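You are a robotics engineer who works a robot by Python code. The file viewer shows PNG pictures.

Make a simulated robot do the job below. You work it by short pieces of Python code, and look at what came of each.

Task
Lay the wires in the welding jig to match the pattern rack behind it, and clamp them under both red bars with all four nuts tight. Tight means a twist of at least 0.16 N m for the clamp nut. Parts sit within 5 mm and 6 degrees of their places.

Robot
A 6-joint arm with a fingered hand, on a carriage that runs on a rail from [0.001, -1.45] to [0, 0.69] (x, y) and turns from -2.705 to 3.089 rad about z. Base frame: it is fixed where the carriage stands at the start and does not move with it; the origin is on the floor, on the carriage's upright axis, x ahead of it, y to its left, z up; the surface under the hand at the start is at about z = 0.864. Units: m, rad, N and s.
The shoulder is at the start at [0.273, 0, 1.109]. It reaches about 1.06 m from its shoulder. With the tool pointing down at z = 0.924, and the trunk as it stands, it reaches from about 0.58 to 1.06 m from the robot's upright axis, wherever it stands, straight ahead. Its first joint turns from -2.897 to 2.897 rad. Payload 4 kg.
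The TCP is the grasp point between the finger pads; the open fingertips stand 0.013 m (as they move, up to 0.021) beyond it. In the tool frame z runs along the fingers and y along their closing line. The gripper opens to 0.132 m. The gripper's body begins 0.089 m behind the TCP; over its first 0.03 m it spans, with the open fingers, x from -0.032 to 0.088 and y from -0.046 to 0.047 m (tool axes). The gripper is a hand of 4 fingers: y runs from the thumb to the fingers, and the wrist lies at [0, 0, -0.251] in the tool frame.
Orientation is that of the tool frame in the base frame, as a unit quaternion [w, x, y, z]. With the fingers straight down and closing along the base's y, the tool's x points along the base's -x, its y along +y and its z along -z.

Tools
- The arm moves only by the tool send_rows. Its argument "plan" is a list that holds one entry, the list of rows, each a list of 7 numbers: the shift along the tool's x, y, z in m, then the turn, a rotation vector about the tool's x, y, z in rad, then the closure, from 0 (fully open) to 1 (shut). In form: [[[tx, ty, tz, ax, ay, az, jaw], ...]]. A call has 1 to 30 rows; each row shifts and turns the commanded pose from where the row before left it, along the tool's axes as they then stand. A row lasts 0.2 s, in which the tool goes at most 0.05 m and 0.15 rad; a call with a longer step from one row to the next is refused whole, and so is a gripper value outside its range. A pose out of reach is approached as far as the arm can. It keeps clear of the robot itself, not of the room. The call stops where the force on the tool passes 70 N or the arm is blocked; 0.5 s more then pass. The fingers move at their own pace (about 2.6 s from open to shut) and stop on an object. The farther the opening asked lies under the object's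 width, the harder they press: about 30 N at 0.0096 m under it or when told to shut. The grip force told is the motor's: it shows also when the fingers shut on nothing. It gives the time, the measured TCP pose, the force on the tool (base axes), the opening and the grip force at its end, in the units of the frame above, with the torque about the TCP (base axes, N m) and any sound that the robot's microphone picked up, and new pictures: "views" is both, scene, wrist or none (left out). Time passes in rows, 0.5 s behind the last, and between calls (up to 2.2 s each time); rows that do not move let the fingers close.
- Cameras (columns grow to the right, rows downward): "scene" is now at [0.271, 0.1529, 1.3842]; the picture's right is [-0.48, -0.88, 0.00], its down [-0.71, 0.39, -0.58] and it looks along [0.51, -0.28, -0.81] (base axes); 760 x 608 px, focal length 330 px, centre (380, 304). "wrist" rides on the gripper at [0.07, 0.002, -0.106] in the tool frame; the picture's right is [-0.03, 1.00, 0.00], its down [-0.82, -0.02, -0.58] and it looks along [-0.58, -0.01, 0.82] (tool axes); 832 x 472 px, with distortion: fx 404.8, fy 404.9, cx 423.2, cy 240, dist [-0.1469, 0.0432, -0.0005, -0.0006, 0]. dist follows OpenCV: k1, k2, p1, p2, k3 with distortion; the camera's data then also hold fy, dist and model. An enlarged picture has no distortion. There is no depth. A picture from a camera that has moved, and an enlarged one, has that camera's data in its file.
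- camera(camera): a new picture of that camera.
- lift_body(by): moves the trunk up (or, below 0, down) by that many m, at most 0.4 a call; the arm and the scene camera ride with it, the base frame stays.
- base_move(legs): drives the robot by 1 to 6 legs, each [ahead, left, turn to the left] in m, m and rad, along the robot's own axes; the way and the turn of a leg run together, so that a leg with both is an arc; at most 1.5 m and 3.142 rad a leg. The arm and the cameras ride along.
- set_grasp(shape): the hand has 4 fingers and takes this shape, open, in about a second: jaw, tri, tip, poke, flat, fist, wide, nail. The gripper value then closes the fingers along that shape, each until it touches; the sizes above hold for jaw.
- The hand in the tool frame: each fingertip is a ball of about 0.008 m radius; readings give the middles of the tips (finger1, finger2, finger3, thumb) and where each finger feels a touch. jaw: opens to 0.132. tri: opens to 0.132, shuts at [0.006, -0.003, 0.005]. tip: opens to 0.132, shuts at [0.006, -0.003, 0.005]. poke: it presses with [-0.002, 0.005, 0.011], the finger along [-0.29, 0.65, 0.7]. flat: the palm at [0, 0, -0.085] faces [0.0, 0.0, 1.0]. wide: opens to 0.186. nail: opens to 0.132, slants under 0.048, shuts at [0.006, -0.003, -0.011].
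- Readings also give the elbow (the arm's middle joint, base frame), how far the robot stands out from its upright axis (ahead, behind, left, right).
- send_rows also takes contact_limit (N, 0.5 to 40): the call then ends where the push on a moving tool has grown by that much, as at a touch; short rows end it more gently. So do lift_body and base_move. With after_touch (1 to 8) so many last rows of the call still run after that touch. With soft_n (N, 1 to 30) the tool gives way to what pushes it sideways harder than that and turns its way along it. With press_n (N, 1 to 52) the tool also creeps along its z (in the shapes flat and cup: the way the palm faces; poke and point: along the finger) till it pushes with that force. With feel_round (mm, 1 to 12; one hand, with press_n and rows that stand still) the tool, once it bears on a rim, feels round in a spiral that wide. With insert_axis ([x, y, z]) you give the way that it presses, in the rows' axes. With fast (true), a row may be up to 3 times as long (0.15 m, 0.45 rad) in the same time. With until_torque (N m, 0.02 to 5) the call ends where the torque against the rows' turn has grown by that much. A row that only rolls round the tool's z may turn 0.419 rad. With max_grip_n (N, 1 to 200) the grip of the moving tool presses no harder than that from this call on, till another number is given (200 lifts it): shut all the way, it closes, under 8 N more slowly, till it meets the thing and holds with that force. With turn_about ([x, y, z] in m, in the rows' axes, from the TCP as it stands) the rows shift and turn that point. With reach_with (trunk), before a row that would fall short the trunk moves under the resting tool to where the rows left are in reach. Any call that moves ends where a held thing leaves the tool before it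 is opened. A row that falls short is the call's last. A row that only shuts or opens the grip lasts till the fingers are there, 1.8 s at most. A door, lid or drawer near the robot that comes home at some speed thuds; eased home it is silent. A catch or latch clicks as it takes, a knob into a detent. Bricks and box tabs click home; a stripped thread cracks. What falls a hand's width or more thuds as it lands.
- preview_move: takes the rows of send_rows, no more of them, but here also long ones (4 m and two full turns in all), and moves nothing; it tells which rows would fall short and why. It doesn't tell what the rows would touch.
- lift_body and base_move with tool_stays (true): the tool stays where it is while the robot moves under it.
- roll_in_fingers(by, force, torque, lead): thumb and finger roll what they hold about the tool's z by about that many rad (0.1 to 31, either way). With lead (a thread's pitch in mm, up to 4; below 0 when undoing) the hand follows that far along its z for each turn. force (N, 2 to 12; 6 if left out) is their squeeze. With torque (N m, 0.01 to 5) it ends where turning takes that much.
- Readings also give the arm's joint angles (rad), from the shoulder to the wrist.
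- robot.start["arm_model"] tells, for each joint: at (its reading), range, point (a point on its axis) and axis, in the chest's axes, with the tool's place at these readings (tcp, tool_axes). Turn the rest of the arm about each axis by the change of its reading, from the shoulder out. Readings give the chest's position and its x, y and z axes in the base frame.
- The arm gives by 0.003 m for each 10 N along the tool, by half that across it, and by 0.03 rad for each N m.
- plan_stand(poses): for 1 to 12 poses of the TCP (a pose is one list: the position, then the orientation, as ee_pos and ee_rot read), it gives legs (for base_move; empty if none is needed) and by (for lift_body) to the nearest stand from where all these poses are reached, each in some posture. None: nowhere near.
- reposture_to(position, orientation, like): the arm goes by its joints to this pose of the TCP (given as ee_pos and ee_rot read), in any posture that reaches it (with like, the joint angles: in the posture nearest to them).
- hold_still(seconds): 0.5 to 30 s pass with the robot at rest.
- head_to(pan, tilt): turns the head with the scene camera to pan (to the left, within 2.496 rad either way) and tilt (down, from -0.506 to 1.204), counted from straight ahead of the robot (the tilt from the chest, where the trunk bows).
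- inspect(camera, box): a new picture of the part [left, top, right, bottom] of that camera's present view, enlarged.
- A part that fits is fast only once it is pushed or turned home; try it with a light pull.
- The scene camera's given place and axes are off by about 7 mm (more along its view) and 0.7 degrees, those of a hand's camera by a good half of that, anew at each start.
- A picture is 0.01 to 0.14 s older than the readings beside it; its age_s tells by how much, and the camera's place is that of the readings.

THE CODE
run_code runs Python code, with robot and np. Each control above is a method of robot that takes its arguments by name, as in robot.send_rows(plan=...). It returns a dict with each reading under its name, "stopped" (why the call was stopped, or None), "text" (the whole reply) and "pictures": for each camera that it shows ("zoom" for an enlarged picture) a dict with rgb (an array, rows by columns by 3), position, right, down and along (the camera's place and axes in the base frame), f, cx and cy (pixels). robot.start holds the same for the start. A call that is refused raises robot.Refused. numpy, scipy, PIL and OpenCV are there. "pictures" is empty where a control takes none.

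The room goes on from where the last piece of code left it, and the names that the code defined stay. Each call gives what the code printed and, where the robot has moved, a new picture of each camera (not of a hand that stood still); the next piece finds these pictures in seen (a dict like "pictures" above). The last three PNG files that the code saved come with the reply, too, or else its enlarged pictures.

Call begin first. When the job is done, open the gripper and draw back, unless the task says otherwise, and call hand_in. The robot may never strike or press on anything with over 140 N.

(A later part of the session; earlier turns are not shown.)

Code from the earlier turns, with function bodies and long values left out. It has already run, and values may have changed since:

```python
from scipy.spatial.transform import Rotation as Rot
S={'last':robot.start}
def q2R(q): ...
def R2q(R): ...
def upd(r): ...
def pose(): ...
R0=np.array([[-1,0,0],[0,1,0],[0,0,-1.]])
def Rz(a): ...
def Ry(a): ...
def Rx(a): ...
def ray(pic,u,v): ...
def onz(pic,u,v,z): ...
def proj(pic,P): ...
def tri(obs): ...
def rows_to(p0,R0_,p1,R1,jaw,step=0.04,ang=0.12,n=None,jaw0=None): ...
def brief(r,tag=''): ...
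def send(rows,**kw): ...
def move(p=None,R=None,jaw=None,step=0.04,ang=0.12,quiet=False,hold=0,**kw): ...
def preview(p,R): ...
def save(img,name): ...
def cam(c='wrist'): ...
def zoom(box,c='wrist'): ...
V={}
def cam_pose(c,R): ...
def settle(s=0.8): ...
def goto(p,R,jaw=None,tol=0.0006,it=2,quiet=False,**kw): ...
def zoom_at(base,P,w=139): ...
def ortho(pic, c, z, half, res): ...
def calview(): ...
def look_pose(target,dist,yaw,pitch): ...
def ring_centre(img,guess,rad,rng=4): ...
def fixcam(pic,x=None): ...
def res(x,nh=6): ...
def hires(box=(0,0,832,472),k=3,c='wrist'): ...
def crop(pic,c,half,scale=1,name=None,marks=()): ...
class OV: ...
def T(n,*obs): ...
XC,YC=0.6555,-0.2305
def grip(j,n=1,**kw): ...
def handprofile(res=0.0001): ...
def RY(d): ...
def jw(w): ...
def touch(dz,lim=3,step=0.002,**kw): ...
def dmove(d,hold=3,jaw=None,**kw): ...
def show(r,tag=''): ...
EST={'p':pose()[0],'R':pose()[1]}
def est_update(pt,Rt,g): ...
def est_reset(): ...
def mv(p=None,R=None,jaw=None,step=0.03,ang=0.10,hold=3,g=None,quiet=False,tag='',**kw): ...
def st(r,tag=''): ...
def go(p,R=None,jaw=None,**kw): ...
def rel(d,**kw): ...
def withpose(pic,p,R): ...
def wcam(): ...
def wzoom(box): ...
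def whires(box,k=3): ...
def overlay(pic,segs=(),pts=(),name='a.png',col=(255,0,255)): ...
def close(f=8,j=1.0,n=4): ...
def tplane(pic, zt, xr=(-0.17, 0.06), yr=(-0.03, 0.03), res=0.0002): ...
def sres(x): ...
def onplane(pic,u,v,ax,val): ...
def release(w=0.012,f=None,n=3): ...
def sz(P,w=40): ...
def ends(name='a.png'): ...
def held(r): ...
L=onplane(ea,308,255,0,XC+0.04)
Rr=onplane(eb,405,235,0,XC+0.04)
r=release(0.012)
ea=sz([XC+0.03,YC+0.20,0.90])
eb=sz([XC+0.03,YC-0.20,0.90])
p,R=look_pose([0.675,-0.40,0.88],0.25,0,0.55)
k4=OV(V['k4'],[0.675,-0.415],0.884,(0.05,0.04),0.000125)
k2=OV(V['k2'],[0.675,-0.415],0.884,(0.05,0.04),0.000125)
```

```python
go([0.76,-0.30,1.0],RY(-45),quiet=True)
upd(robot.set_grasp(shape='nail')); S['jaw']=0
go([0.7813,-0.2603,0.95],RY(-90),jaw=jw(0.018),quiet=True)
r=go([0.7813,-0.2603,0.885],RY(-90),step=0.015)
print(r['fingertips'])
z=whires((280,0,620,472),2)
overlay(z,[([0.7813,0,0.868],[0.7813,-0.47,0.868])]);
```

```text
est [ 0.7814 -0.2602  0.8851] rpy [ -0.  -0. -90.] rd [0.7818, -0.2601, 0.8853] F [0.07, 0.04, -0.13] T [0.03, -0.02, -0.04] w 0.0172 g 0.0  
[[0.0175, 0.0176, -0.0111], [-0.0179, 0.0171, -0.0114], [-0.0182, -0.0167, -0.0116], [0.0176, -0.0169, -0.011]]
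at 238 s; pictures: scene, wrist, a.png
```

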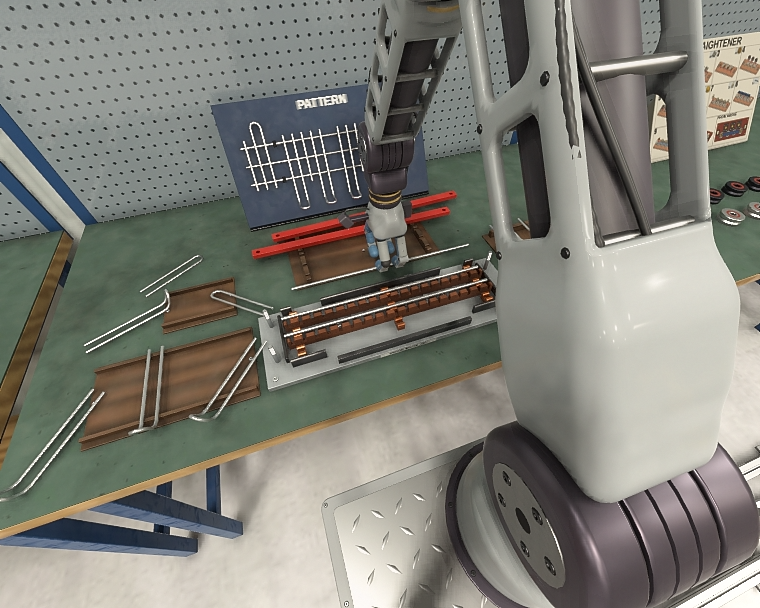

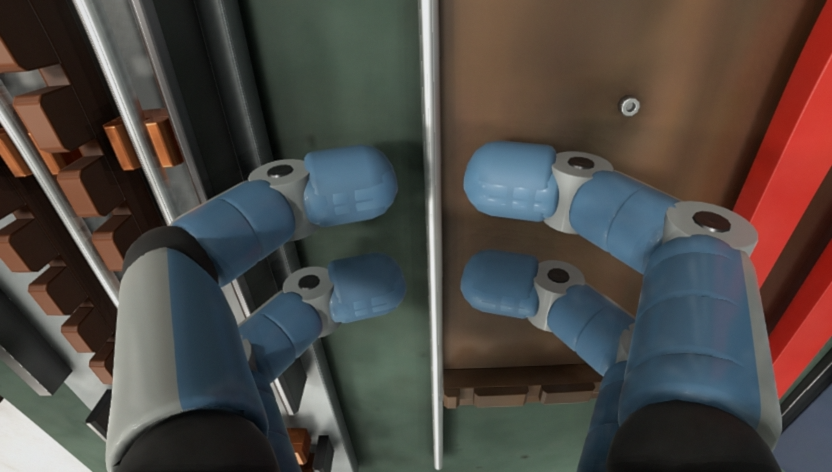

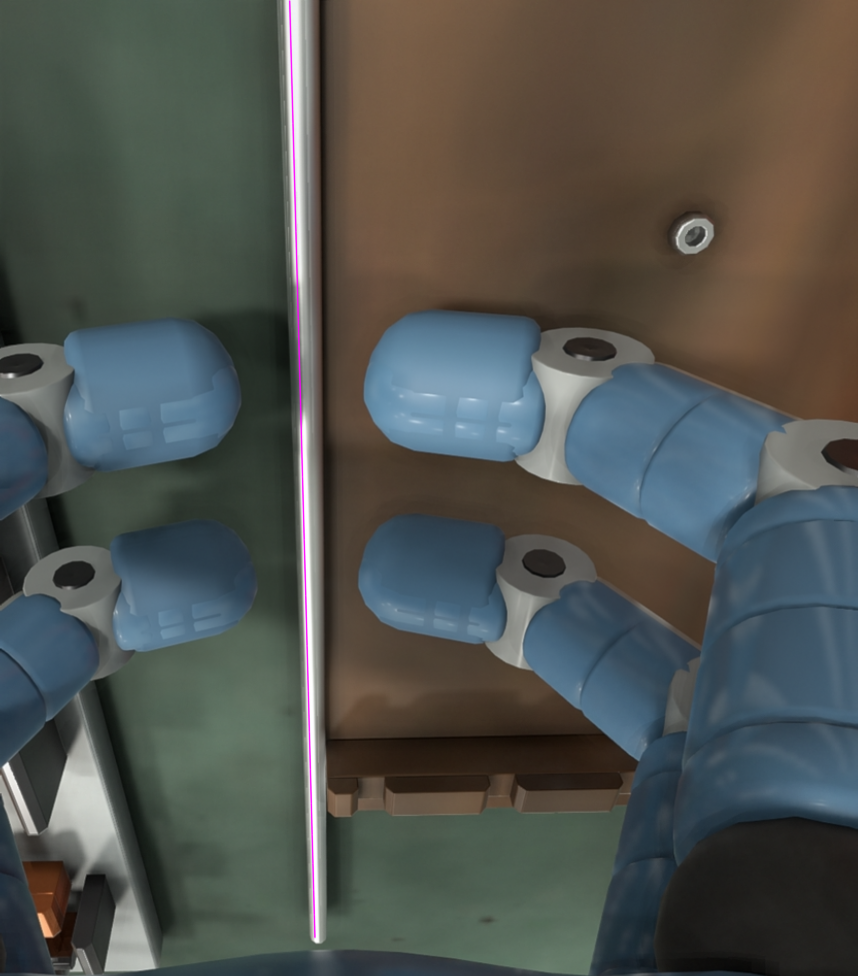

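```python
mv([0.7820,-0.2603,0.872],RY(-90),step=0.005,contact_limit=3,g=0.1)
r=mv([0.7820,-0.2603,0.860],RY(-90),step=0.001,contact_limit=2.5)
r=send([[0,0,0,0,0,0,S['jaw']]]*4,press_n=3); est_reset(); st(r,'press'); print(r['fingertips'])
```

```text
est [ 0.782  -0.2603  0.8722] rpy [ -0.  -0. -90.] rd [0.7816, -0.2601, 0.8736] F [-0.1, 0.12, -0.24] T [0.04, 0.02, 0.0] w 0.0172 g 0.0  
 est [ 0.7815 -0.2601  0.8614] rpy [  0.    0.  -90.1] rd [0.7815, -0.2601, 0.8614] F [0.9, 0.1, 0.3] T [-0.02, -0.03, 0.01] w 0.0175 g 0.1  stopped in row 14: the force on the tool changed by as much as was asked; the commanded pose now lies on the row's line, as far along as the tool got
press est [ 0.7819 -0.2603  0.8602] rpy [  0.    0.  -90.1] rd [0.7819, -0.2603, 0.8602] F [0.35, 0.21, 2.14] T [0.02, -0.05, 0.0] w 0.0178 g 0.0 {'touch': [[0.0183, 0.0173, -0.0033], [-0.0175, 0.0172, -0.0025], None, None]} 
[[0.0175, 0.0176, -0.0111], [-0.0179, 0.0171, -0.0114], [-0.0182, -0.0167, -0.0116], [0.0176, -0.0169, -0.011]]
at 243 s; pictures: scene, wrist
```

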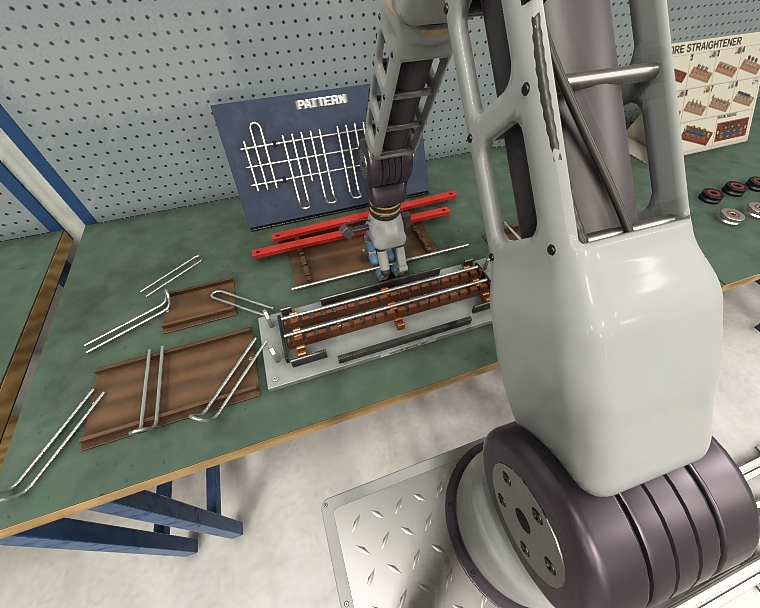

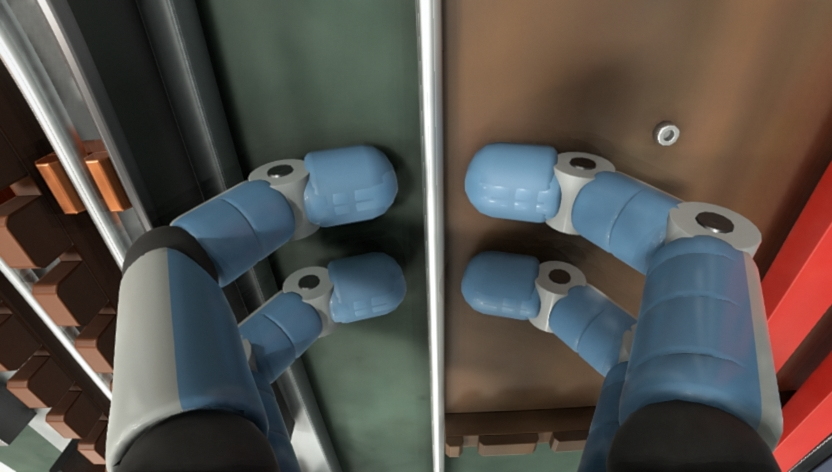

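```python
r=send([[0,0,0,0,0,0,1.0]]*6,press_n=3,max_grip_n=5); est_reset(); st(r,'shut'); print(r['fingertips'])
z1=wzoom((330,100,530,300))
r=rel([0,0,0.008],step=0.008); print(r['fingertips'])
z2=wzoom((330,100,530,300))
save(np.vstack([z1['rgb'],z2['rgb']]),'a.png')
```

```text
shut est [ 0.7819 -0.2603  0.8601] rpy [ -0.2  -0.1 -90.3] rd [0.7819, -0.2603, 0.8601] F [0.4, 0.02, 2.82] T [0.03, -0.02, -0.02] w 0.0021 g 4.9 {'touch': [[0.0176, 0.003, -0.0069], [-0.0191, 0.0033, -0.0067], [-0.018, -0.0027, -0.0078], [0.0187, -0.0034, -0.0084]]} 
[[0.0183, 0.0083, -0.0117], [-0.018, 0.0081, -0.012], [-0.0176, -0.0083, -0.0115], [0.0184, -0.0082, -0.0117]]
 est [ 0.7818 -0.2602  0.8677] rpy [ -0.2  -0.1 -90.3] rd [0.7813, -0.2597, 0.8664] F [-0.48, -0.13, -0.82] T [0.01, 0.01, -0.03] w 0.0019 g 5.0 {'touch': [[0.0154, 0.0032, -0.0049], [-0.0194, 0.0032, -0.0049], [-0.0185, -0.0013, -0.0077], [0.0181, -0.0029, -0.0074]]} 
[[0.0183, 0.0083, -0.0117], [-0.0175, 0.0079, -0.0108], [-0.0176, -0.0083, -0.0115], [0.0182, -0.0087, -0.011]]
at 247 s; pictures: scene, wrist, a.png
```

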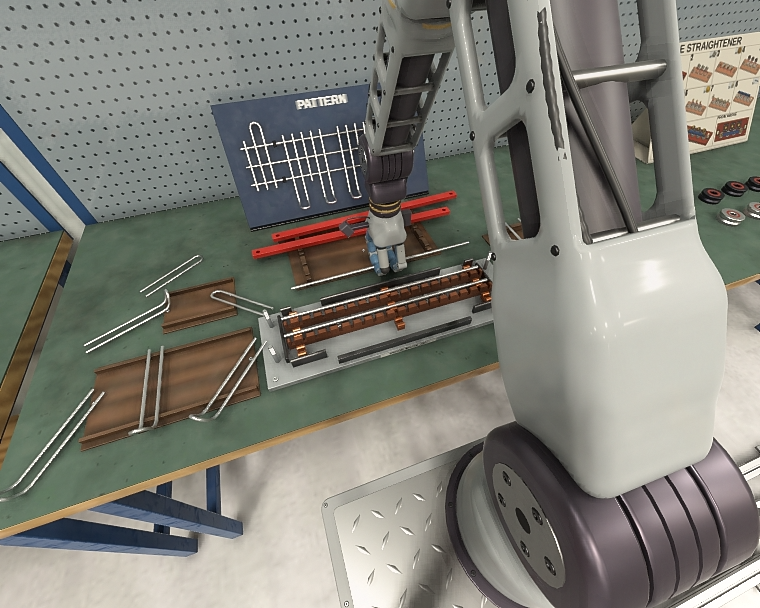

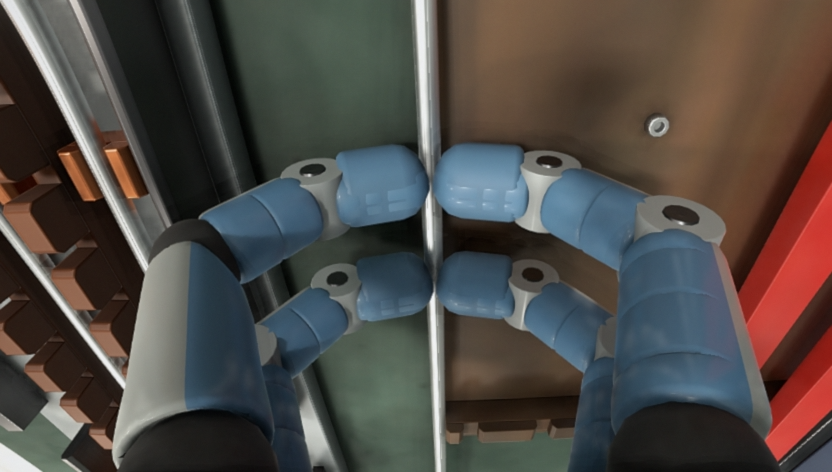

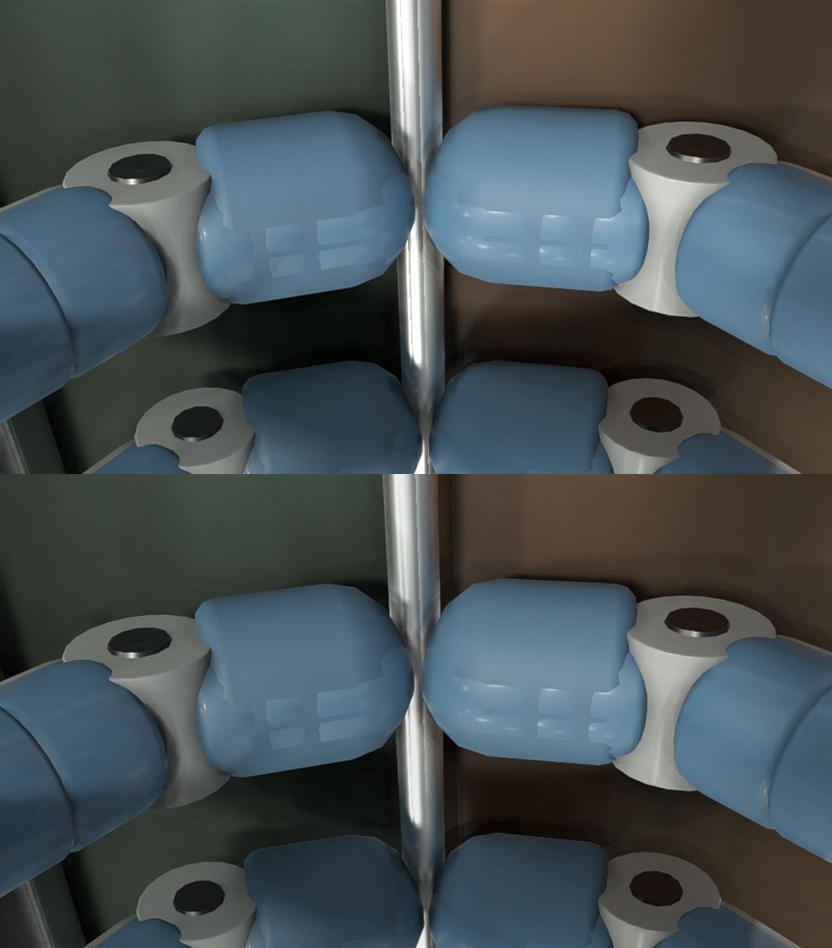

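```python
r=rel([0,0,0.008],step=0.008)
r=settle(3); st(r)
if held(r):
    rel([0,0,0.05],step=0.008,quiet=True)
    go([XC-0.04,YC,0.935],RY(-90),step=0.02,quiet=True)
    r=go([XC-0.04,YC,0.902],RY(-90),step=0.006)
    z=whires((330,0,540,472),3)
    im=overlay(z,[([XC-0.04,0,0.885],[XC-0.04,-0.45,0.885]),([XC-0.02,0,0.896],[XC-0.02,-0.45,0.896],(0,255,0))],name=None)
    h=im.shape[0]//2
    save(np.hstack([im[:h,100:600],im[h:2*h,100:600]]),'a.png')
    ea=sz([XC-0.02,YC+0.20,0.90]);eb=sz([XC-0.02,YC-0.20,0.90]); save(np.hstack([ea['rgb'],eb['rgb']]),'b.png')
```

```text
est [ 0.7819 -0.2599  0.8756] rpy [ -0.2  -0.1 -90.3] rd [0.7823, -0.259, 0.8754] F [0.05, 0.02, -0.74] T [-0.01, 0.01, 0.04] w 0.0017 g 4.7 {'touch': [[0.0145, 0.0028, -0.0053], [-0.0204, 0.0033, -0.0047], [-0.0182, -0.0016, -0.0065], [0.0193, -0.0027, -0.0067]]} 
 est [ 0.7819 -0.2599  0.8756] rpy [ -0.2  -0.1 -90.3] rd [0.7824, -0.259, 0.8754] F [0.01, 0.24, -1.03] T [0.0, 0.01, -0.02] w 0.0012 g 5.3 {'touch': [[0.0142, 0.0024, -0.0053], [-0.0209, 0.0029, -0.0059], [-0.016, -0.0011, -0.0057], [0.0189, -0.0029, -0.0057]]} 
 est [ 0.7806 -0.2603  0.9171] rpy [  0.    0.  -90.1] rd [0.7806, -0.2603, 0.9171] F [-0.2, -0.7, -0.3] T [0.04, 0.05, -0.01] w 0.0001 g 5.2  stopped in row 8: the held thing left the tool; the commanded pose is now the measured one
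 est [ 0.6157 -0.2306  0.9022] rpy [ -0.  -0. -90.] rd [0.6162, -0.2308, 0.9026] F [0.07, -0.03, 0.06] T [-0.02, 0.0, -0.01] w 0.0001 g 4.9
at 259 s; pictures: scene, wrist, a.png, b.png
```

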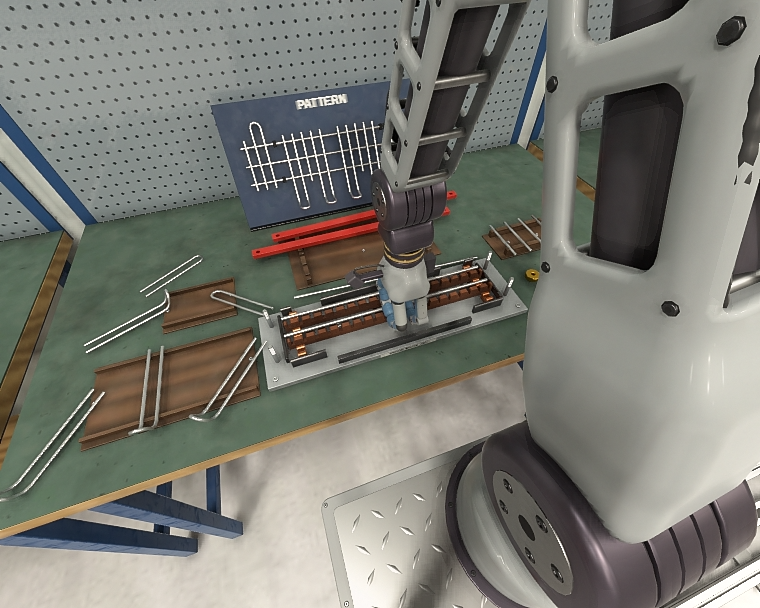

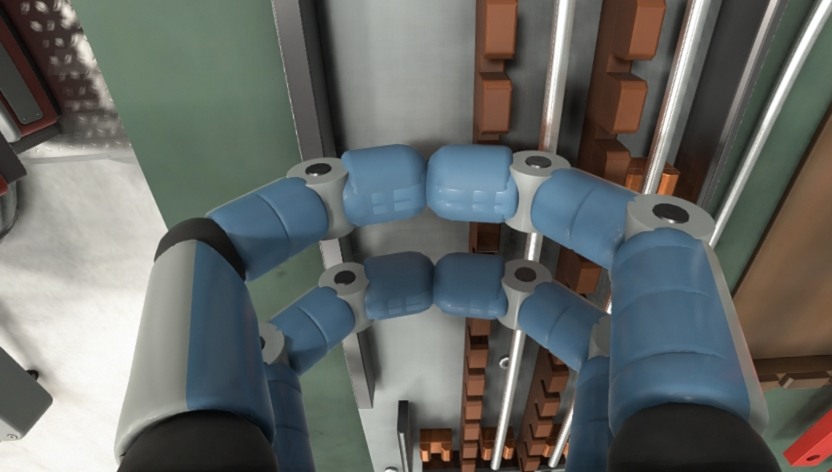

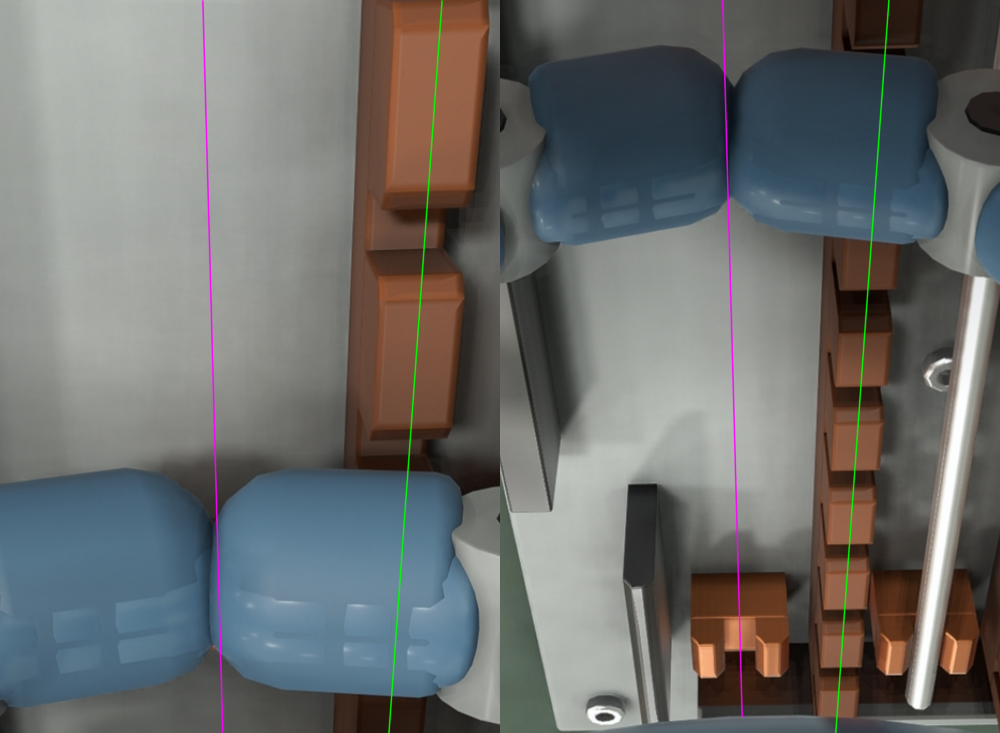

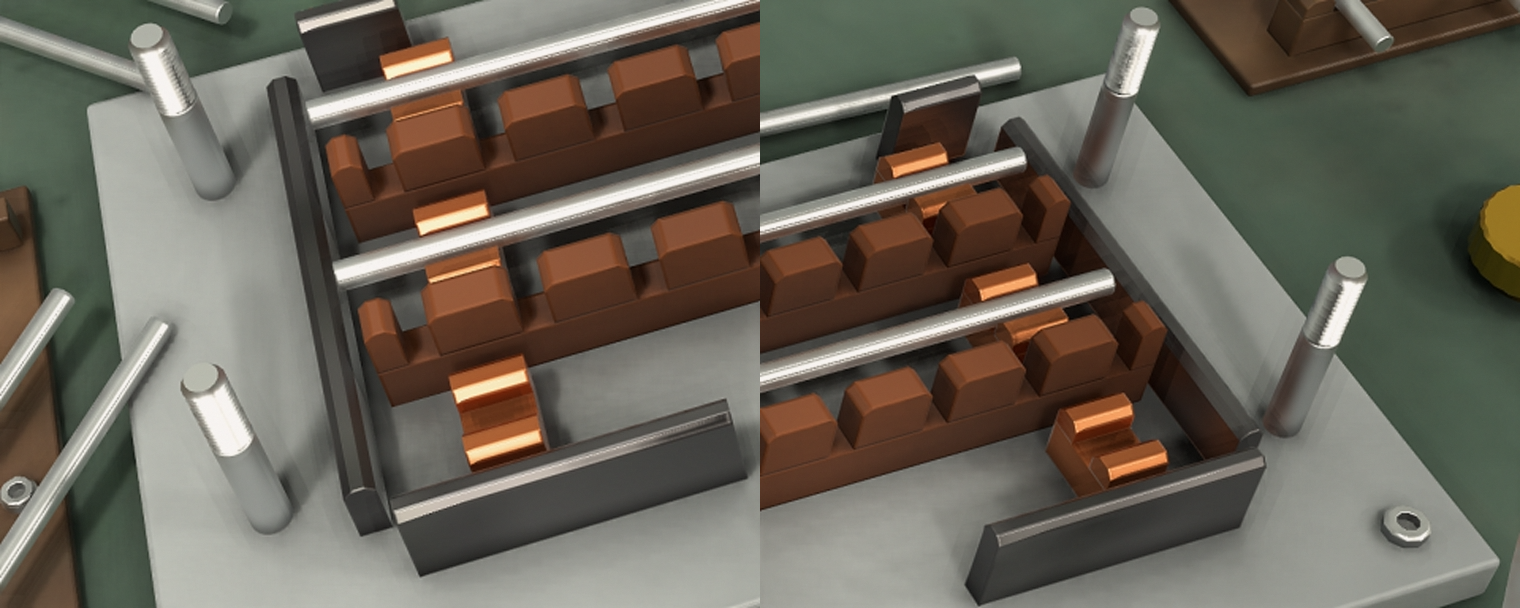

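```python
rel([0,0,0.07],quiet=True)
upd(robot.set_grasp(shape='wide')); S['jaw']=0
go([0.70,-0.25,1.05],RY(-45),quiet=True)
p,R=look_pose([0.78,-0.25,0.87],0.34,0,0.62)
go(p,R); V['r3']=whires((100,60,740,330),3)
r3=OV(V['r3'],[0.77,-0.25],0.8635,(0.08,0.30),0.0004,'a.png')
```

```text
est [ 0.7769 -0.2476  1.0829] rpy [ 0.  35.5  0. ] rd [0.7767, -0.2479, 1.0827] F [0.46, 0.21, -0.02] T [0.02, 0.01, -0.01] w 0.184 g 0.1
at 268 s; pictures: scene, wrist, a.png
```

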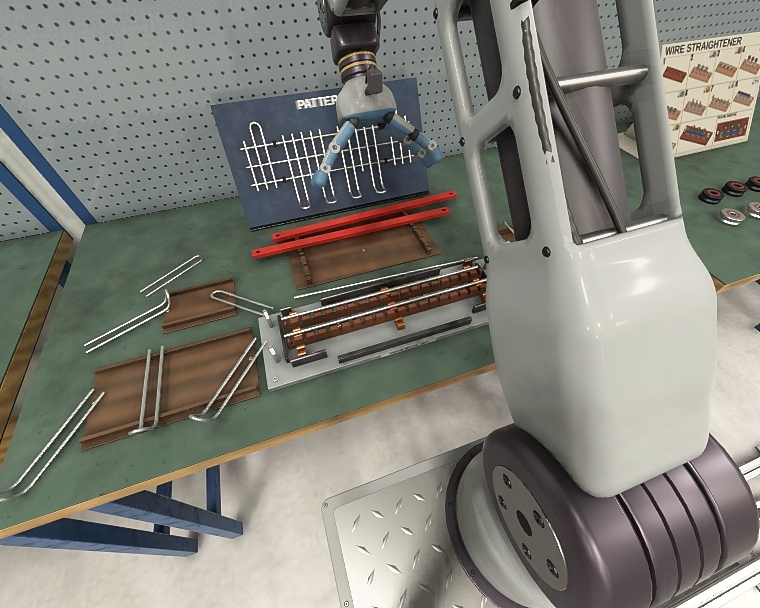

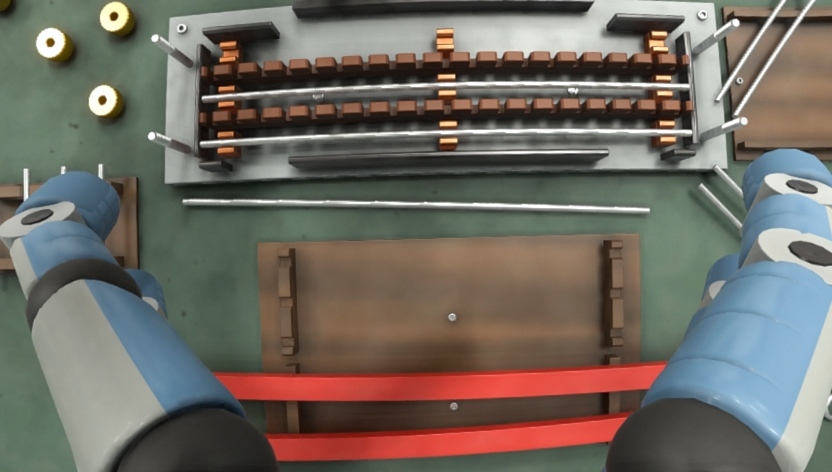

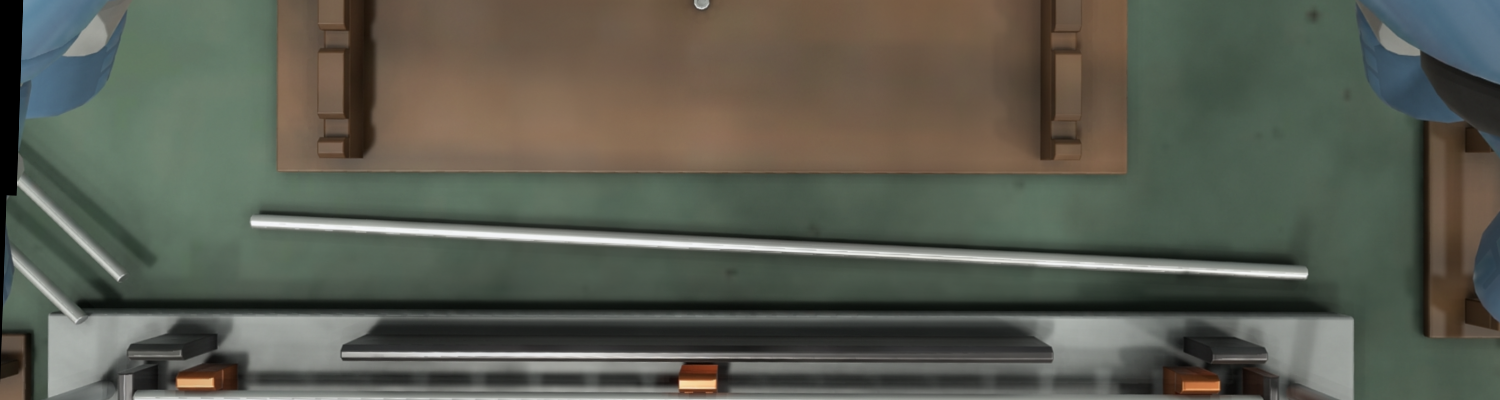

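```python
class Stop(Exception): pass
def must(r):
    if r['stopped']: raise Stop(r['stopped'])
    return r
upd(robot.set_grasp(shape='jaw')); S['jaw']=0
R=Ry(np.radians(-10))@R0
def tcp_for(Pw,R,pt): return np.array(Pw)-R@np.array(pt)
ballz=0.8607+0.0093+0.0015
p=tcp_for([0.7380,-0.27,ballz],R,[0.018,0,0.005]); print(p,R@[0.018,0,0.005],R@[-0.018,0,0.005])
must(go(p+[0,0,0.07],R,jaw=jw(0.06),quiet=True))
must(go(p+[0,0,0.035],R,quiet=True))
r=mv(p,R,step=0.003,contact_limit=2.5)
```

```text
[ 0.7549 -0.27    0.8795] [-0.0169  0.     -0.008 ] [ 0.0186  0.     -0.0018]
 est [ 0.7549 -0.27    0.8792] rpy [ -0. -10.   0.] rd [0.7552, -0.2701, 0.8782] F [-0.17, -0.03, 0.14] T [0.01, 0.0, 0.02] w 0.0598 g 0.0
at 277 s; pictures: scene, wrist
```

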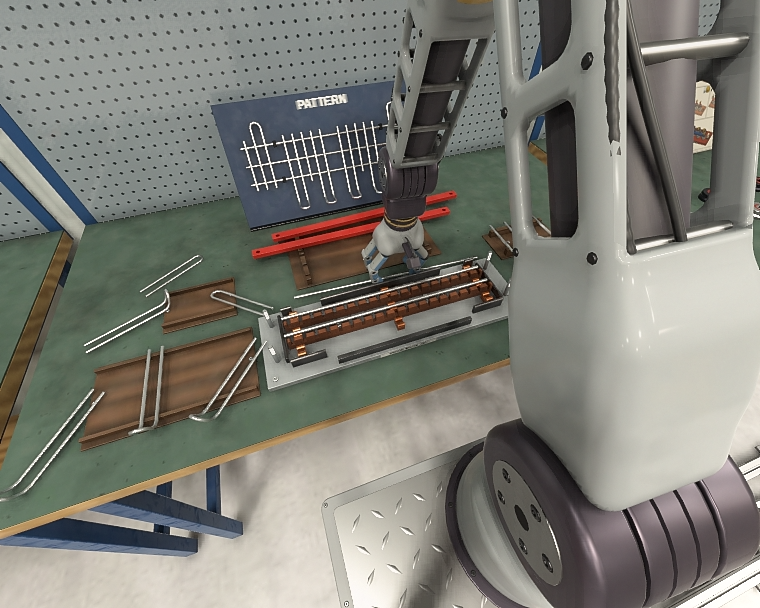

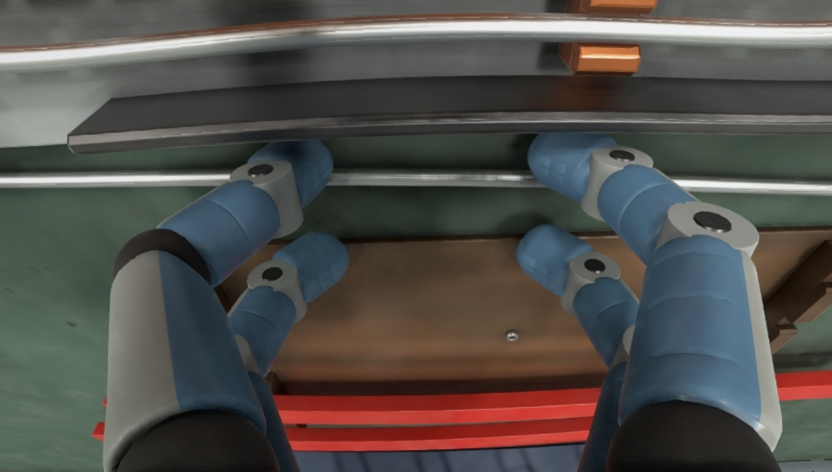

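```python
r=rel([0,0,-0.0007],quiet=True,g=0)
r=rel([0.033,0,0],step=0.002,contact_limit=4)
r=settle(1); st(r)
ea=sz([0.77,-0.08,0.865]);eb=sz([0.77,-0.43,0.865]); save(np.hstack([ea['rgb'],eb['rgb']]),'b.png')
```

```text
est [ 0.7854 -0.2689  0.8793] rpy [-0.1 -9.9  0.1] rd [0.7854, -0.2689, 0.8793] F [-1.6, 0.2, 0.3] T [0.02, 0.03, 0.05] w 0.0598 g 0.2 {'touch': [[0.0143, 0.0401, 0.0151], None, None, None]} stopped in row 18: the force on the tool changed by as much as was asked; the commanded pose now lies on the row's line, as far along as the tool got
 est [ 0.7854 -0.2689  0.8793] rpy [-0.1 -9.9  0.1] rd [0.7854, -0.269, 0.8793] F [-0.95, 0.19, 0.11] T [0.0, 0.02, -0.01] w 0.0601 g 0.1 {'touch': [[0.0146, 0.0387, 0.0139], None, None, None]}
at 283 s; pictures: scene, wrist, b.png
```

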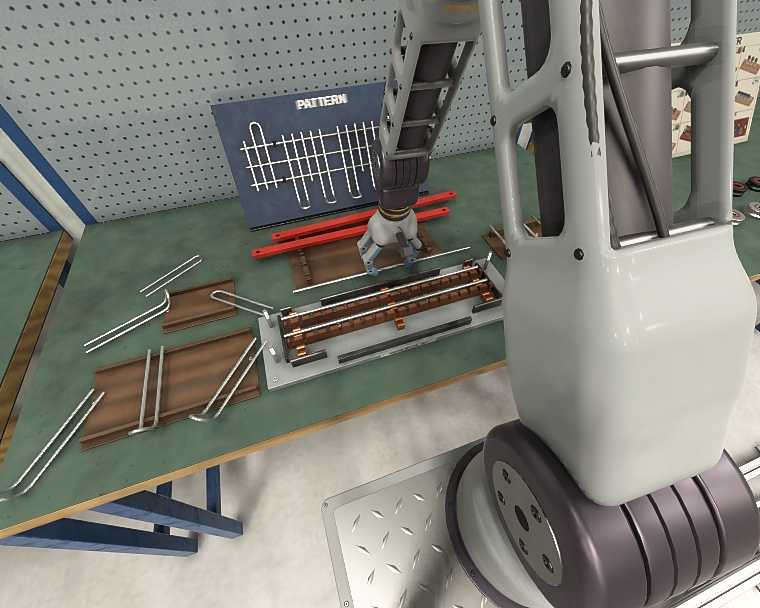

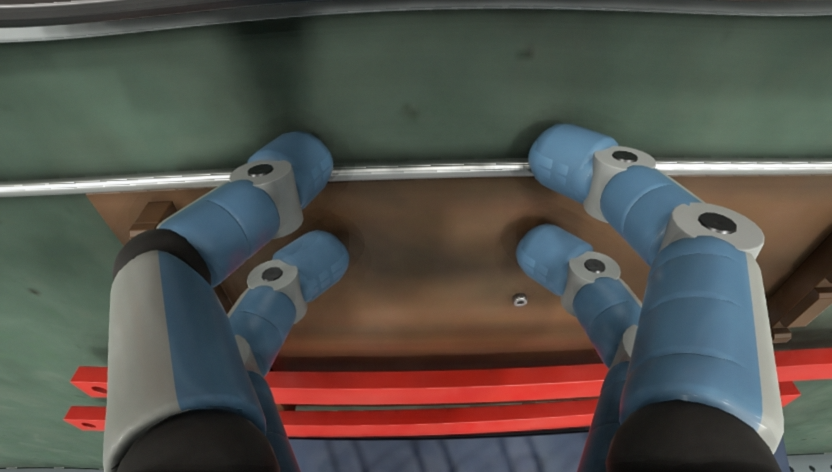

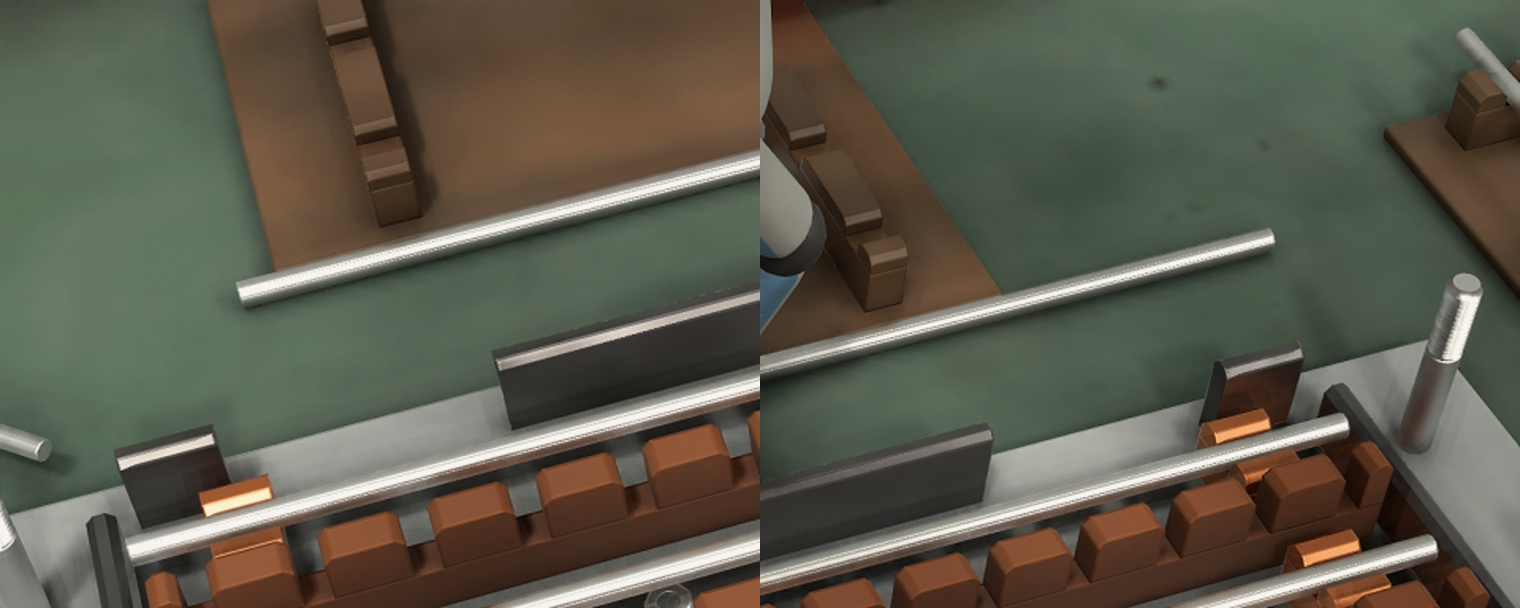

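```python
r=rel([0.0012,0,0],step=0.0006,g=0)
for i in range(6):
    r=rel([0.0009,0,0.001],step=0.001,g=0,hold=2)
    if abs(r.get('mean force',r['contact_force'])[0])>9: break
ea=sz([0.77,-0.08,0.865]);eb=sz([0.77,-0.43,0.865]); save(np.hstack([ea['rgb'],eb['rgb']]),'b.png')
```

```text
est [ 0.7866 -0.2689  0.8793] rpy [-0.1 -9.9  0.1] rd [0.7855, -0.2684, 0.8793] F [-3.37, -0.58, 0.09] T [-0.03, 0.03, 0.01] w 0.06 g 0.1 {'touch': [[0.014, 0.0388, 0.0155], None, None, [0.0147, -0.0426, 0.0141]]} 
 est [ 0.7875 -0.2689  0.8803] rpy [-0.1 -9.9  0.1] rd [0.7858, -0.2688, 0.8796] F [-5.65, -0.7, -0.51] T [-0.07, 0.06, 0.11] w 0.06 g 0.0 {'touch': [[0.0144, 0.0385, 0.0142], None, None, [0.0139, -0.0418, 0.0135]]} 
 est [ 0.7884 -0.2689  0.8813] rpy [-0.1 -9.9  0.1] rd [0.7866, -0.2691, 0.88] F [-8.16, 0.24, 0.78] T [-0.06, 0.15, 0.24] w 0.0601 g 0.0 {'touch': [[0.0141, 0.0388, 0.0155], None, None, [0.0134, -0.0407, 0.0137]]} 
 est [ 0.7893 -0.2689  0.8823] rpy [-0.1 -9.9  0.1] rd [0.7884, -0.2696, 0.8827] F [-0.18, 0.0, 2.07] T [0.07, 0.06, 0.05] w 0.0596 g 0.0 {'touch': [[0.0144, 0.0391, 0.0147], None, None, None]} 
 est [ 0.7902 -0.2689  0.8833] rpy [-0.1 -9.9  0.1] rd [0.7893, -0.2692, 0.8827] F [-0.37, 0.54, 0.47] T [0.02, 0.02, 0.02] w 0.0595 g 0.1 {'touch': [[0.0158, 0.0393, 0.0143], None, None, None]} 
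 est [ 0.7911 -0.2689  0.8843] rpy [-0.1 -9.9  0.1] rd [0.7916, -0.27, 0.8841] F [0.01, -0.41, 0.0] T [-0.02, 0.04, 0.01] w 0.0598 g 0.2  
 est [ 0.792  -0.2689  0.8853] rpy [-0.1 -9.9  0.1] rd [0.7925, -0.27, 0.8835] F [-0.1, 0.72, 0.26] T [0.0, 0.01, -0.01] w 0.0598 g 0.0
at 290 s; pictures: scene, wrist, b.png
```

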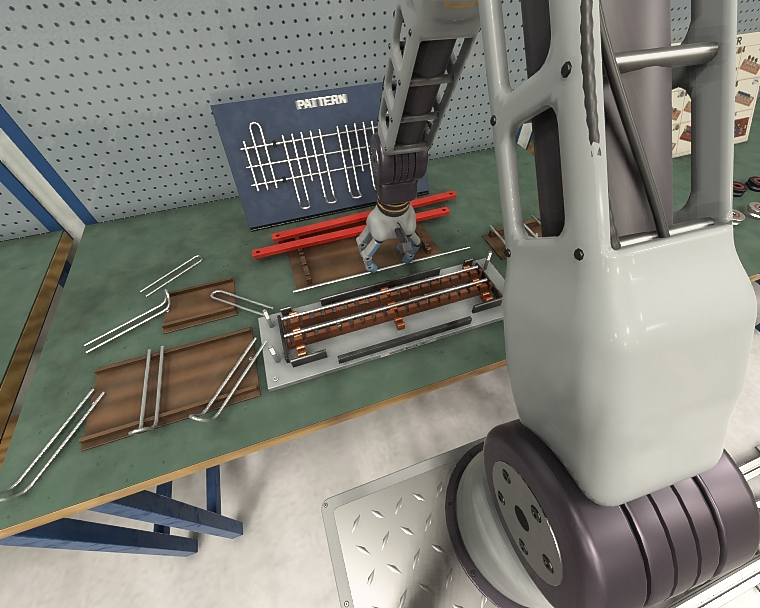

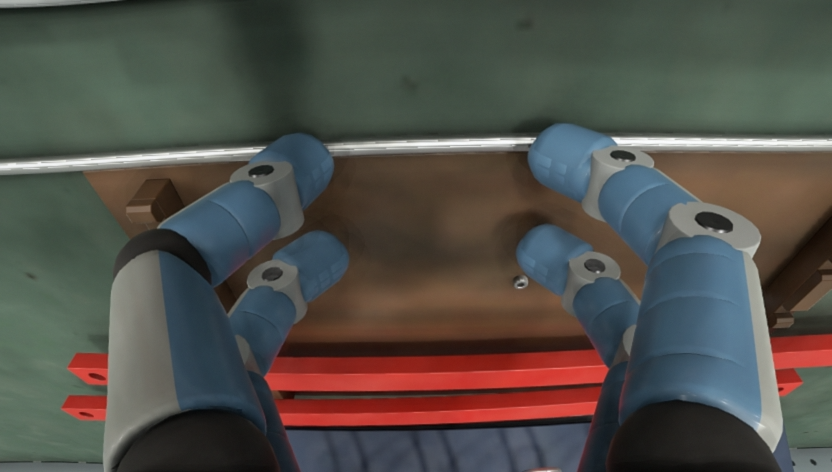

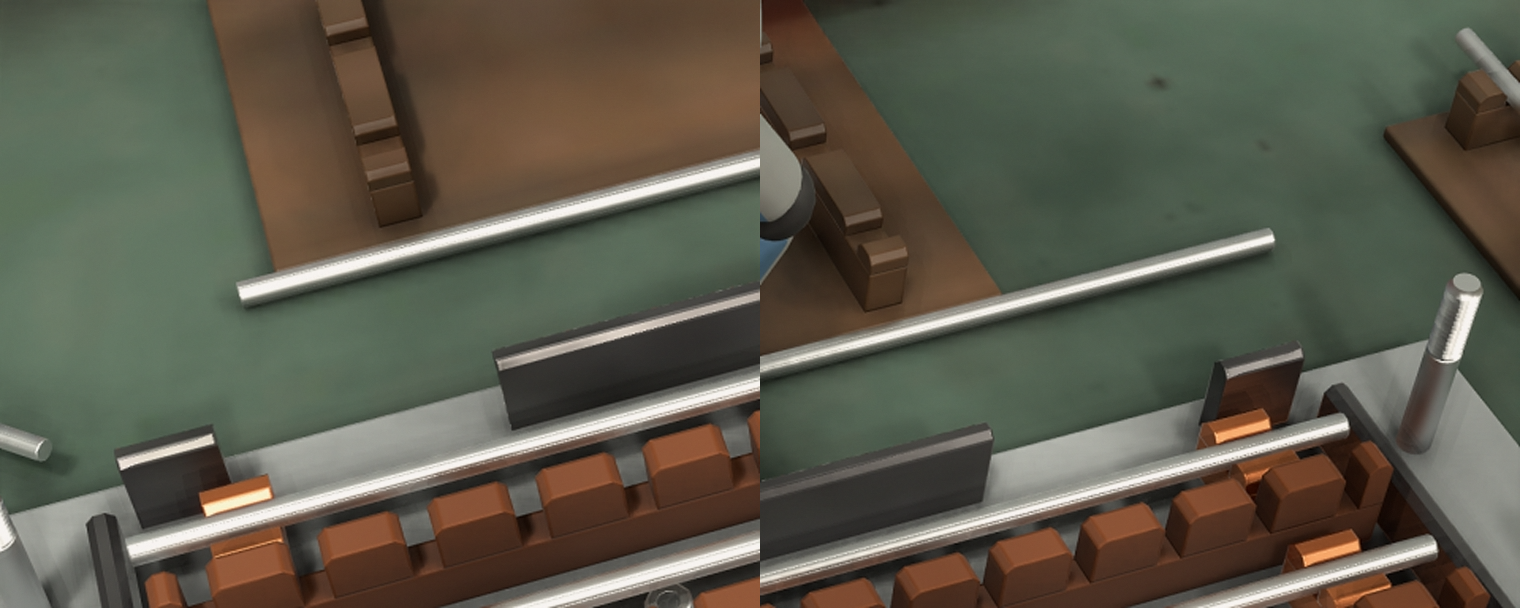

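```python
must(rel([0,0,0.07],quiet=True))
upd(robot.set_grasp(shape='nail')); S['jaw']=0
must(go([0.778,-0.40,0.96],RY(-45),jaw=jw(0.018),quiet=True))
must(go([0.778,-0.445,0.93],RY(-90),quiet=True))
r=must(go([0.778,-0.445,0.880],RY(-90),step=0.015))
z=whires((280,0,620,330),2)
overlay(z,[([0.778,0,0.8637],[0.778,-0.473,0.8637])],[[0.778,-0.473,0.8637],[0.7965,-0.37,0.8795]]);
print(r3.at(1066,130,0.8785),r3.at(335,128,0.8785))
```

```text
est [ 0.7782 -0.4451  0.88  ] rpy [  0.   0. -90.] rd [0.7789, -0.4453, 0.8799] F [0.32, 0.11, -0.08] T [0.02, 0.0, 0.04] w 0.0185 g 0.1  
[ 0.7974 -0.3709  0.8785] [ 0.7982 -0.0911  0.8785]
at 302 s; pictures: scene, wrist, a.png
```

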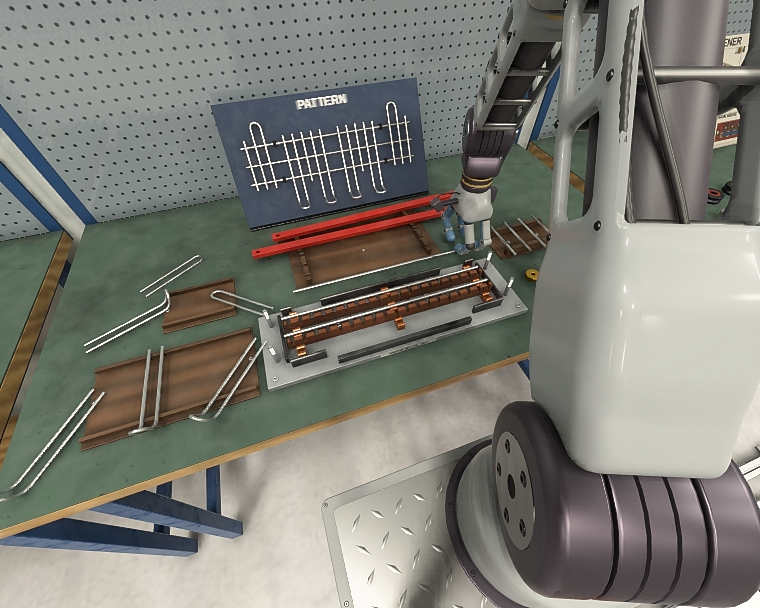

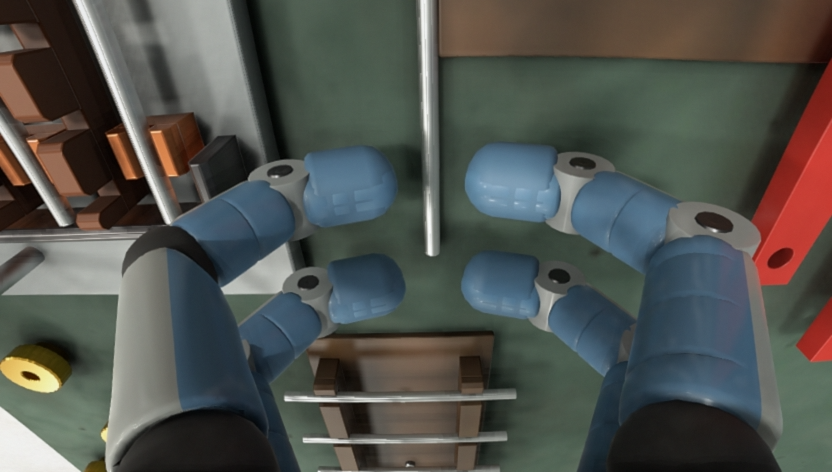

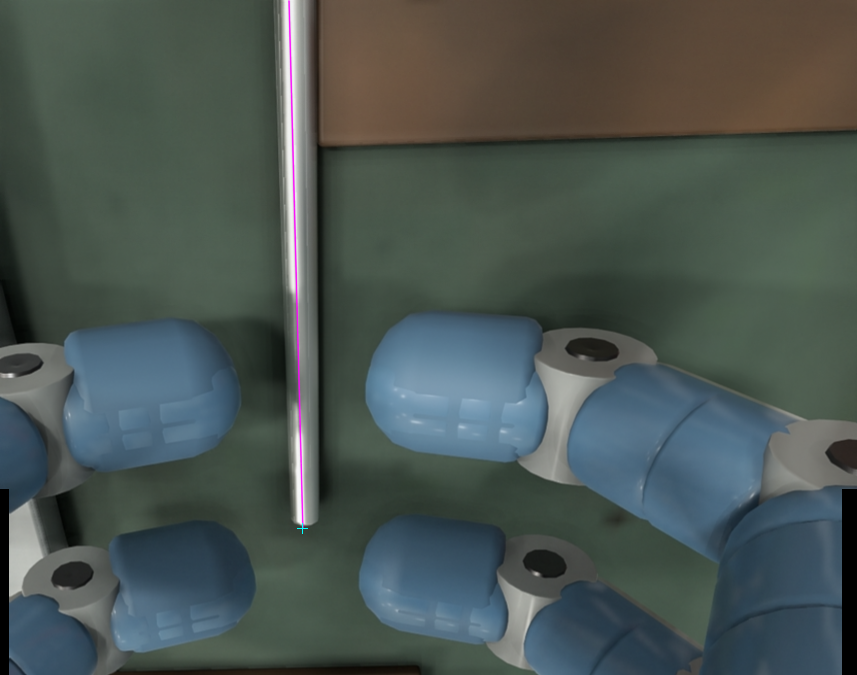

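```python
def path(wps,jaw=None,hold=0,**kw):
    jaw=S['jaw'] if jaw is None else jaw
    p0,Rc=EST['p'],EST['R']; rows=[]
    for p,R,n in wps:
        p=np.array(p,float); rows+=rows_to(p0,Rc,p,R,jaw,n=n); p0,Rc=p,R
    rows+=[[0,0,0,0,0,0,float(jaw)]]*hold
    r=send(rows,**kw)
    if r['stopped']: est_reset()
    else: est_update(p0,Rc,0.15)
    st(r,'path'); return r
def nail_down(x,y,R,zs):
    # zs = surface height
    must(mv([x,y,zs+0.004],R,step=0.005,contact_limit=3,g=0.1,quiet=True,hold=1))
    r=mv([x,y,zs-0.006],R,step=0.001,contact_limit=2.5,quiet=True,hold=0)
    r=send([[0,0,0,0,0,0,S['jaw']]]*3,press_n=3); est_reset(); EST['p'][:2]=0.5*(EST['p'][:2]+[x,y]); EST['R']=R; st(r,'press')
    return r
R=RY(-90)
nail_down(0.7783,-0.440,R,0.8607)
r=send([[0,0,0,0,0,0,1.0]]*3,press_n=3,max_grip_n=5); st(r,'shut')
piv=np.array([0.7783,-0.050,0.8637]); p0=EST['p'].copy()
def swing(Pn):
    a=np.array([0,-1,0.]); b=np.array(Pn)-piv; b/=np.linalg.norm(b)
    Q=Rot.from_rotvec(np.cross(a,b)/np.linalg.norm(np.cross(a,b))*np.arccos(a@b)).as_matrix()
    return piv+Q@(p0-piv),Q@R
if held(r):
    r=path([(*swing([0.7783,-0.37,0.890]),4),(*swing([0.7968,-0.37,0.890]),3),(*swing([0.7968,-0.37,0.881]),2)],hold=1)
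    if not r['stopped']:
        release(0.018)
        rel([0,0,0.05],step=0.015)
ea=sz([0.78,-0.08,0.865]);eb=sz([0.79,-0.40,0.875]); save(np.hstack([ea['rgb'],eb['rgb']]),'b.png')
```

```text
est [ 0.7786 -0.4419  0.8574] rpy [  0.    0.  -89.8] rd [0.7786, -0.4419, 0.8574] F [-0.5, 0.7, 2.3] T [0.0, 0.01, -0.03] w 0.0182 g 0.0 {'touch': [None, None, [-0.0198, -0.0158, -0.0029], None]} stopped in row 11: the force on the tool changed by as much as was asked; the commanded pose now lies on the row's line, as far along as the tool got
press est [ 0.7784 -0.441   0.8571] rpy [  0.   0. -90.] rd [0.7786, -0.4419, 0.8571] F [-0.4, -0.01, 1.96] T [0.0, 0.01, 0.05] w 0.0182 g 0.0 {'touch': [None, [-0.0176, 0.017, -0.003], [-0.0173, -0.0163, -0.0029], [0.0188, -0.0175, -0.0033]]} 
shut est [ 0.7784 -0.441   0.8571] rpy [  0.   0. -90.] rd [0.7789, -0.4421, 0.8578] F [-0.21, 0.26, 3.51] T [0.01, -0.01, -0.08] w 0.0011 g 4.7 {'touch': [[0.0179, 0.0039, -0.0049], [-0.0185, 0.0045, -0.0064], [-0.0176, -0.0056, -0.0056], [0.0182, -0.0042, -0.007]]} 
path est [ 0.8009 -0.44    0.8778] rpy [ -0.1  -3.2 -86.7] rd [0.8007, -0.4396, 0.8758] F [2.1, -1.4, 2.7] T [0.07, -0.01, -0.09] w 0.0022 g 4.8 {'touch': [[0.018, 0.0026, -0.007], [-0.0196, 0.0021, -0.0057], [-0.0211, -0.0031, -0.0045], [0.0172, -0.0027, -0.0071]]} 
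open est [ 0.8009 -0.44    0.8778] rpy [ -0.1  -3.2 -86.7] rd [0.8003, -0.4396, 0.8751] F [0.8, -0.24, 0.79] T [0.03, 0.0, 0.02] w 0.0182 g 0.0  
 est [ 0.8006 -0.4401  0.9274] rpy [ -0.2  -3.3 -86.7] rd [0.7994, -0.4405, 0.9261] F [-0.35, -0.09, 0.2] T [0.02, -0.03, 0.03] w 0.0182 g 0.0
at 313 s; pictures: scene, wrist, b.png
```

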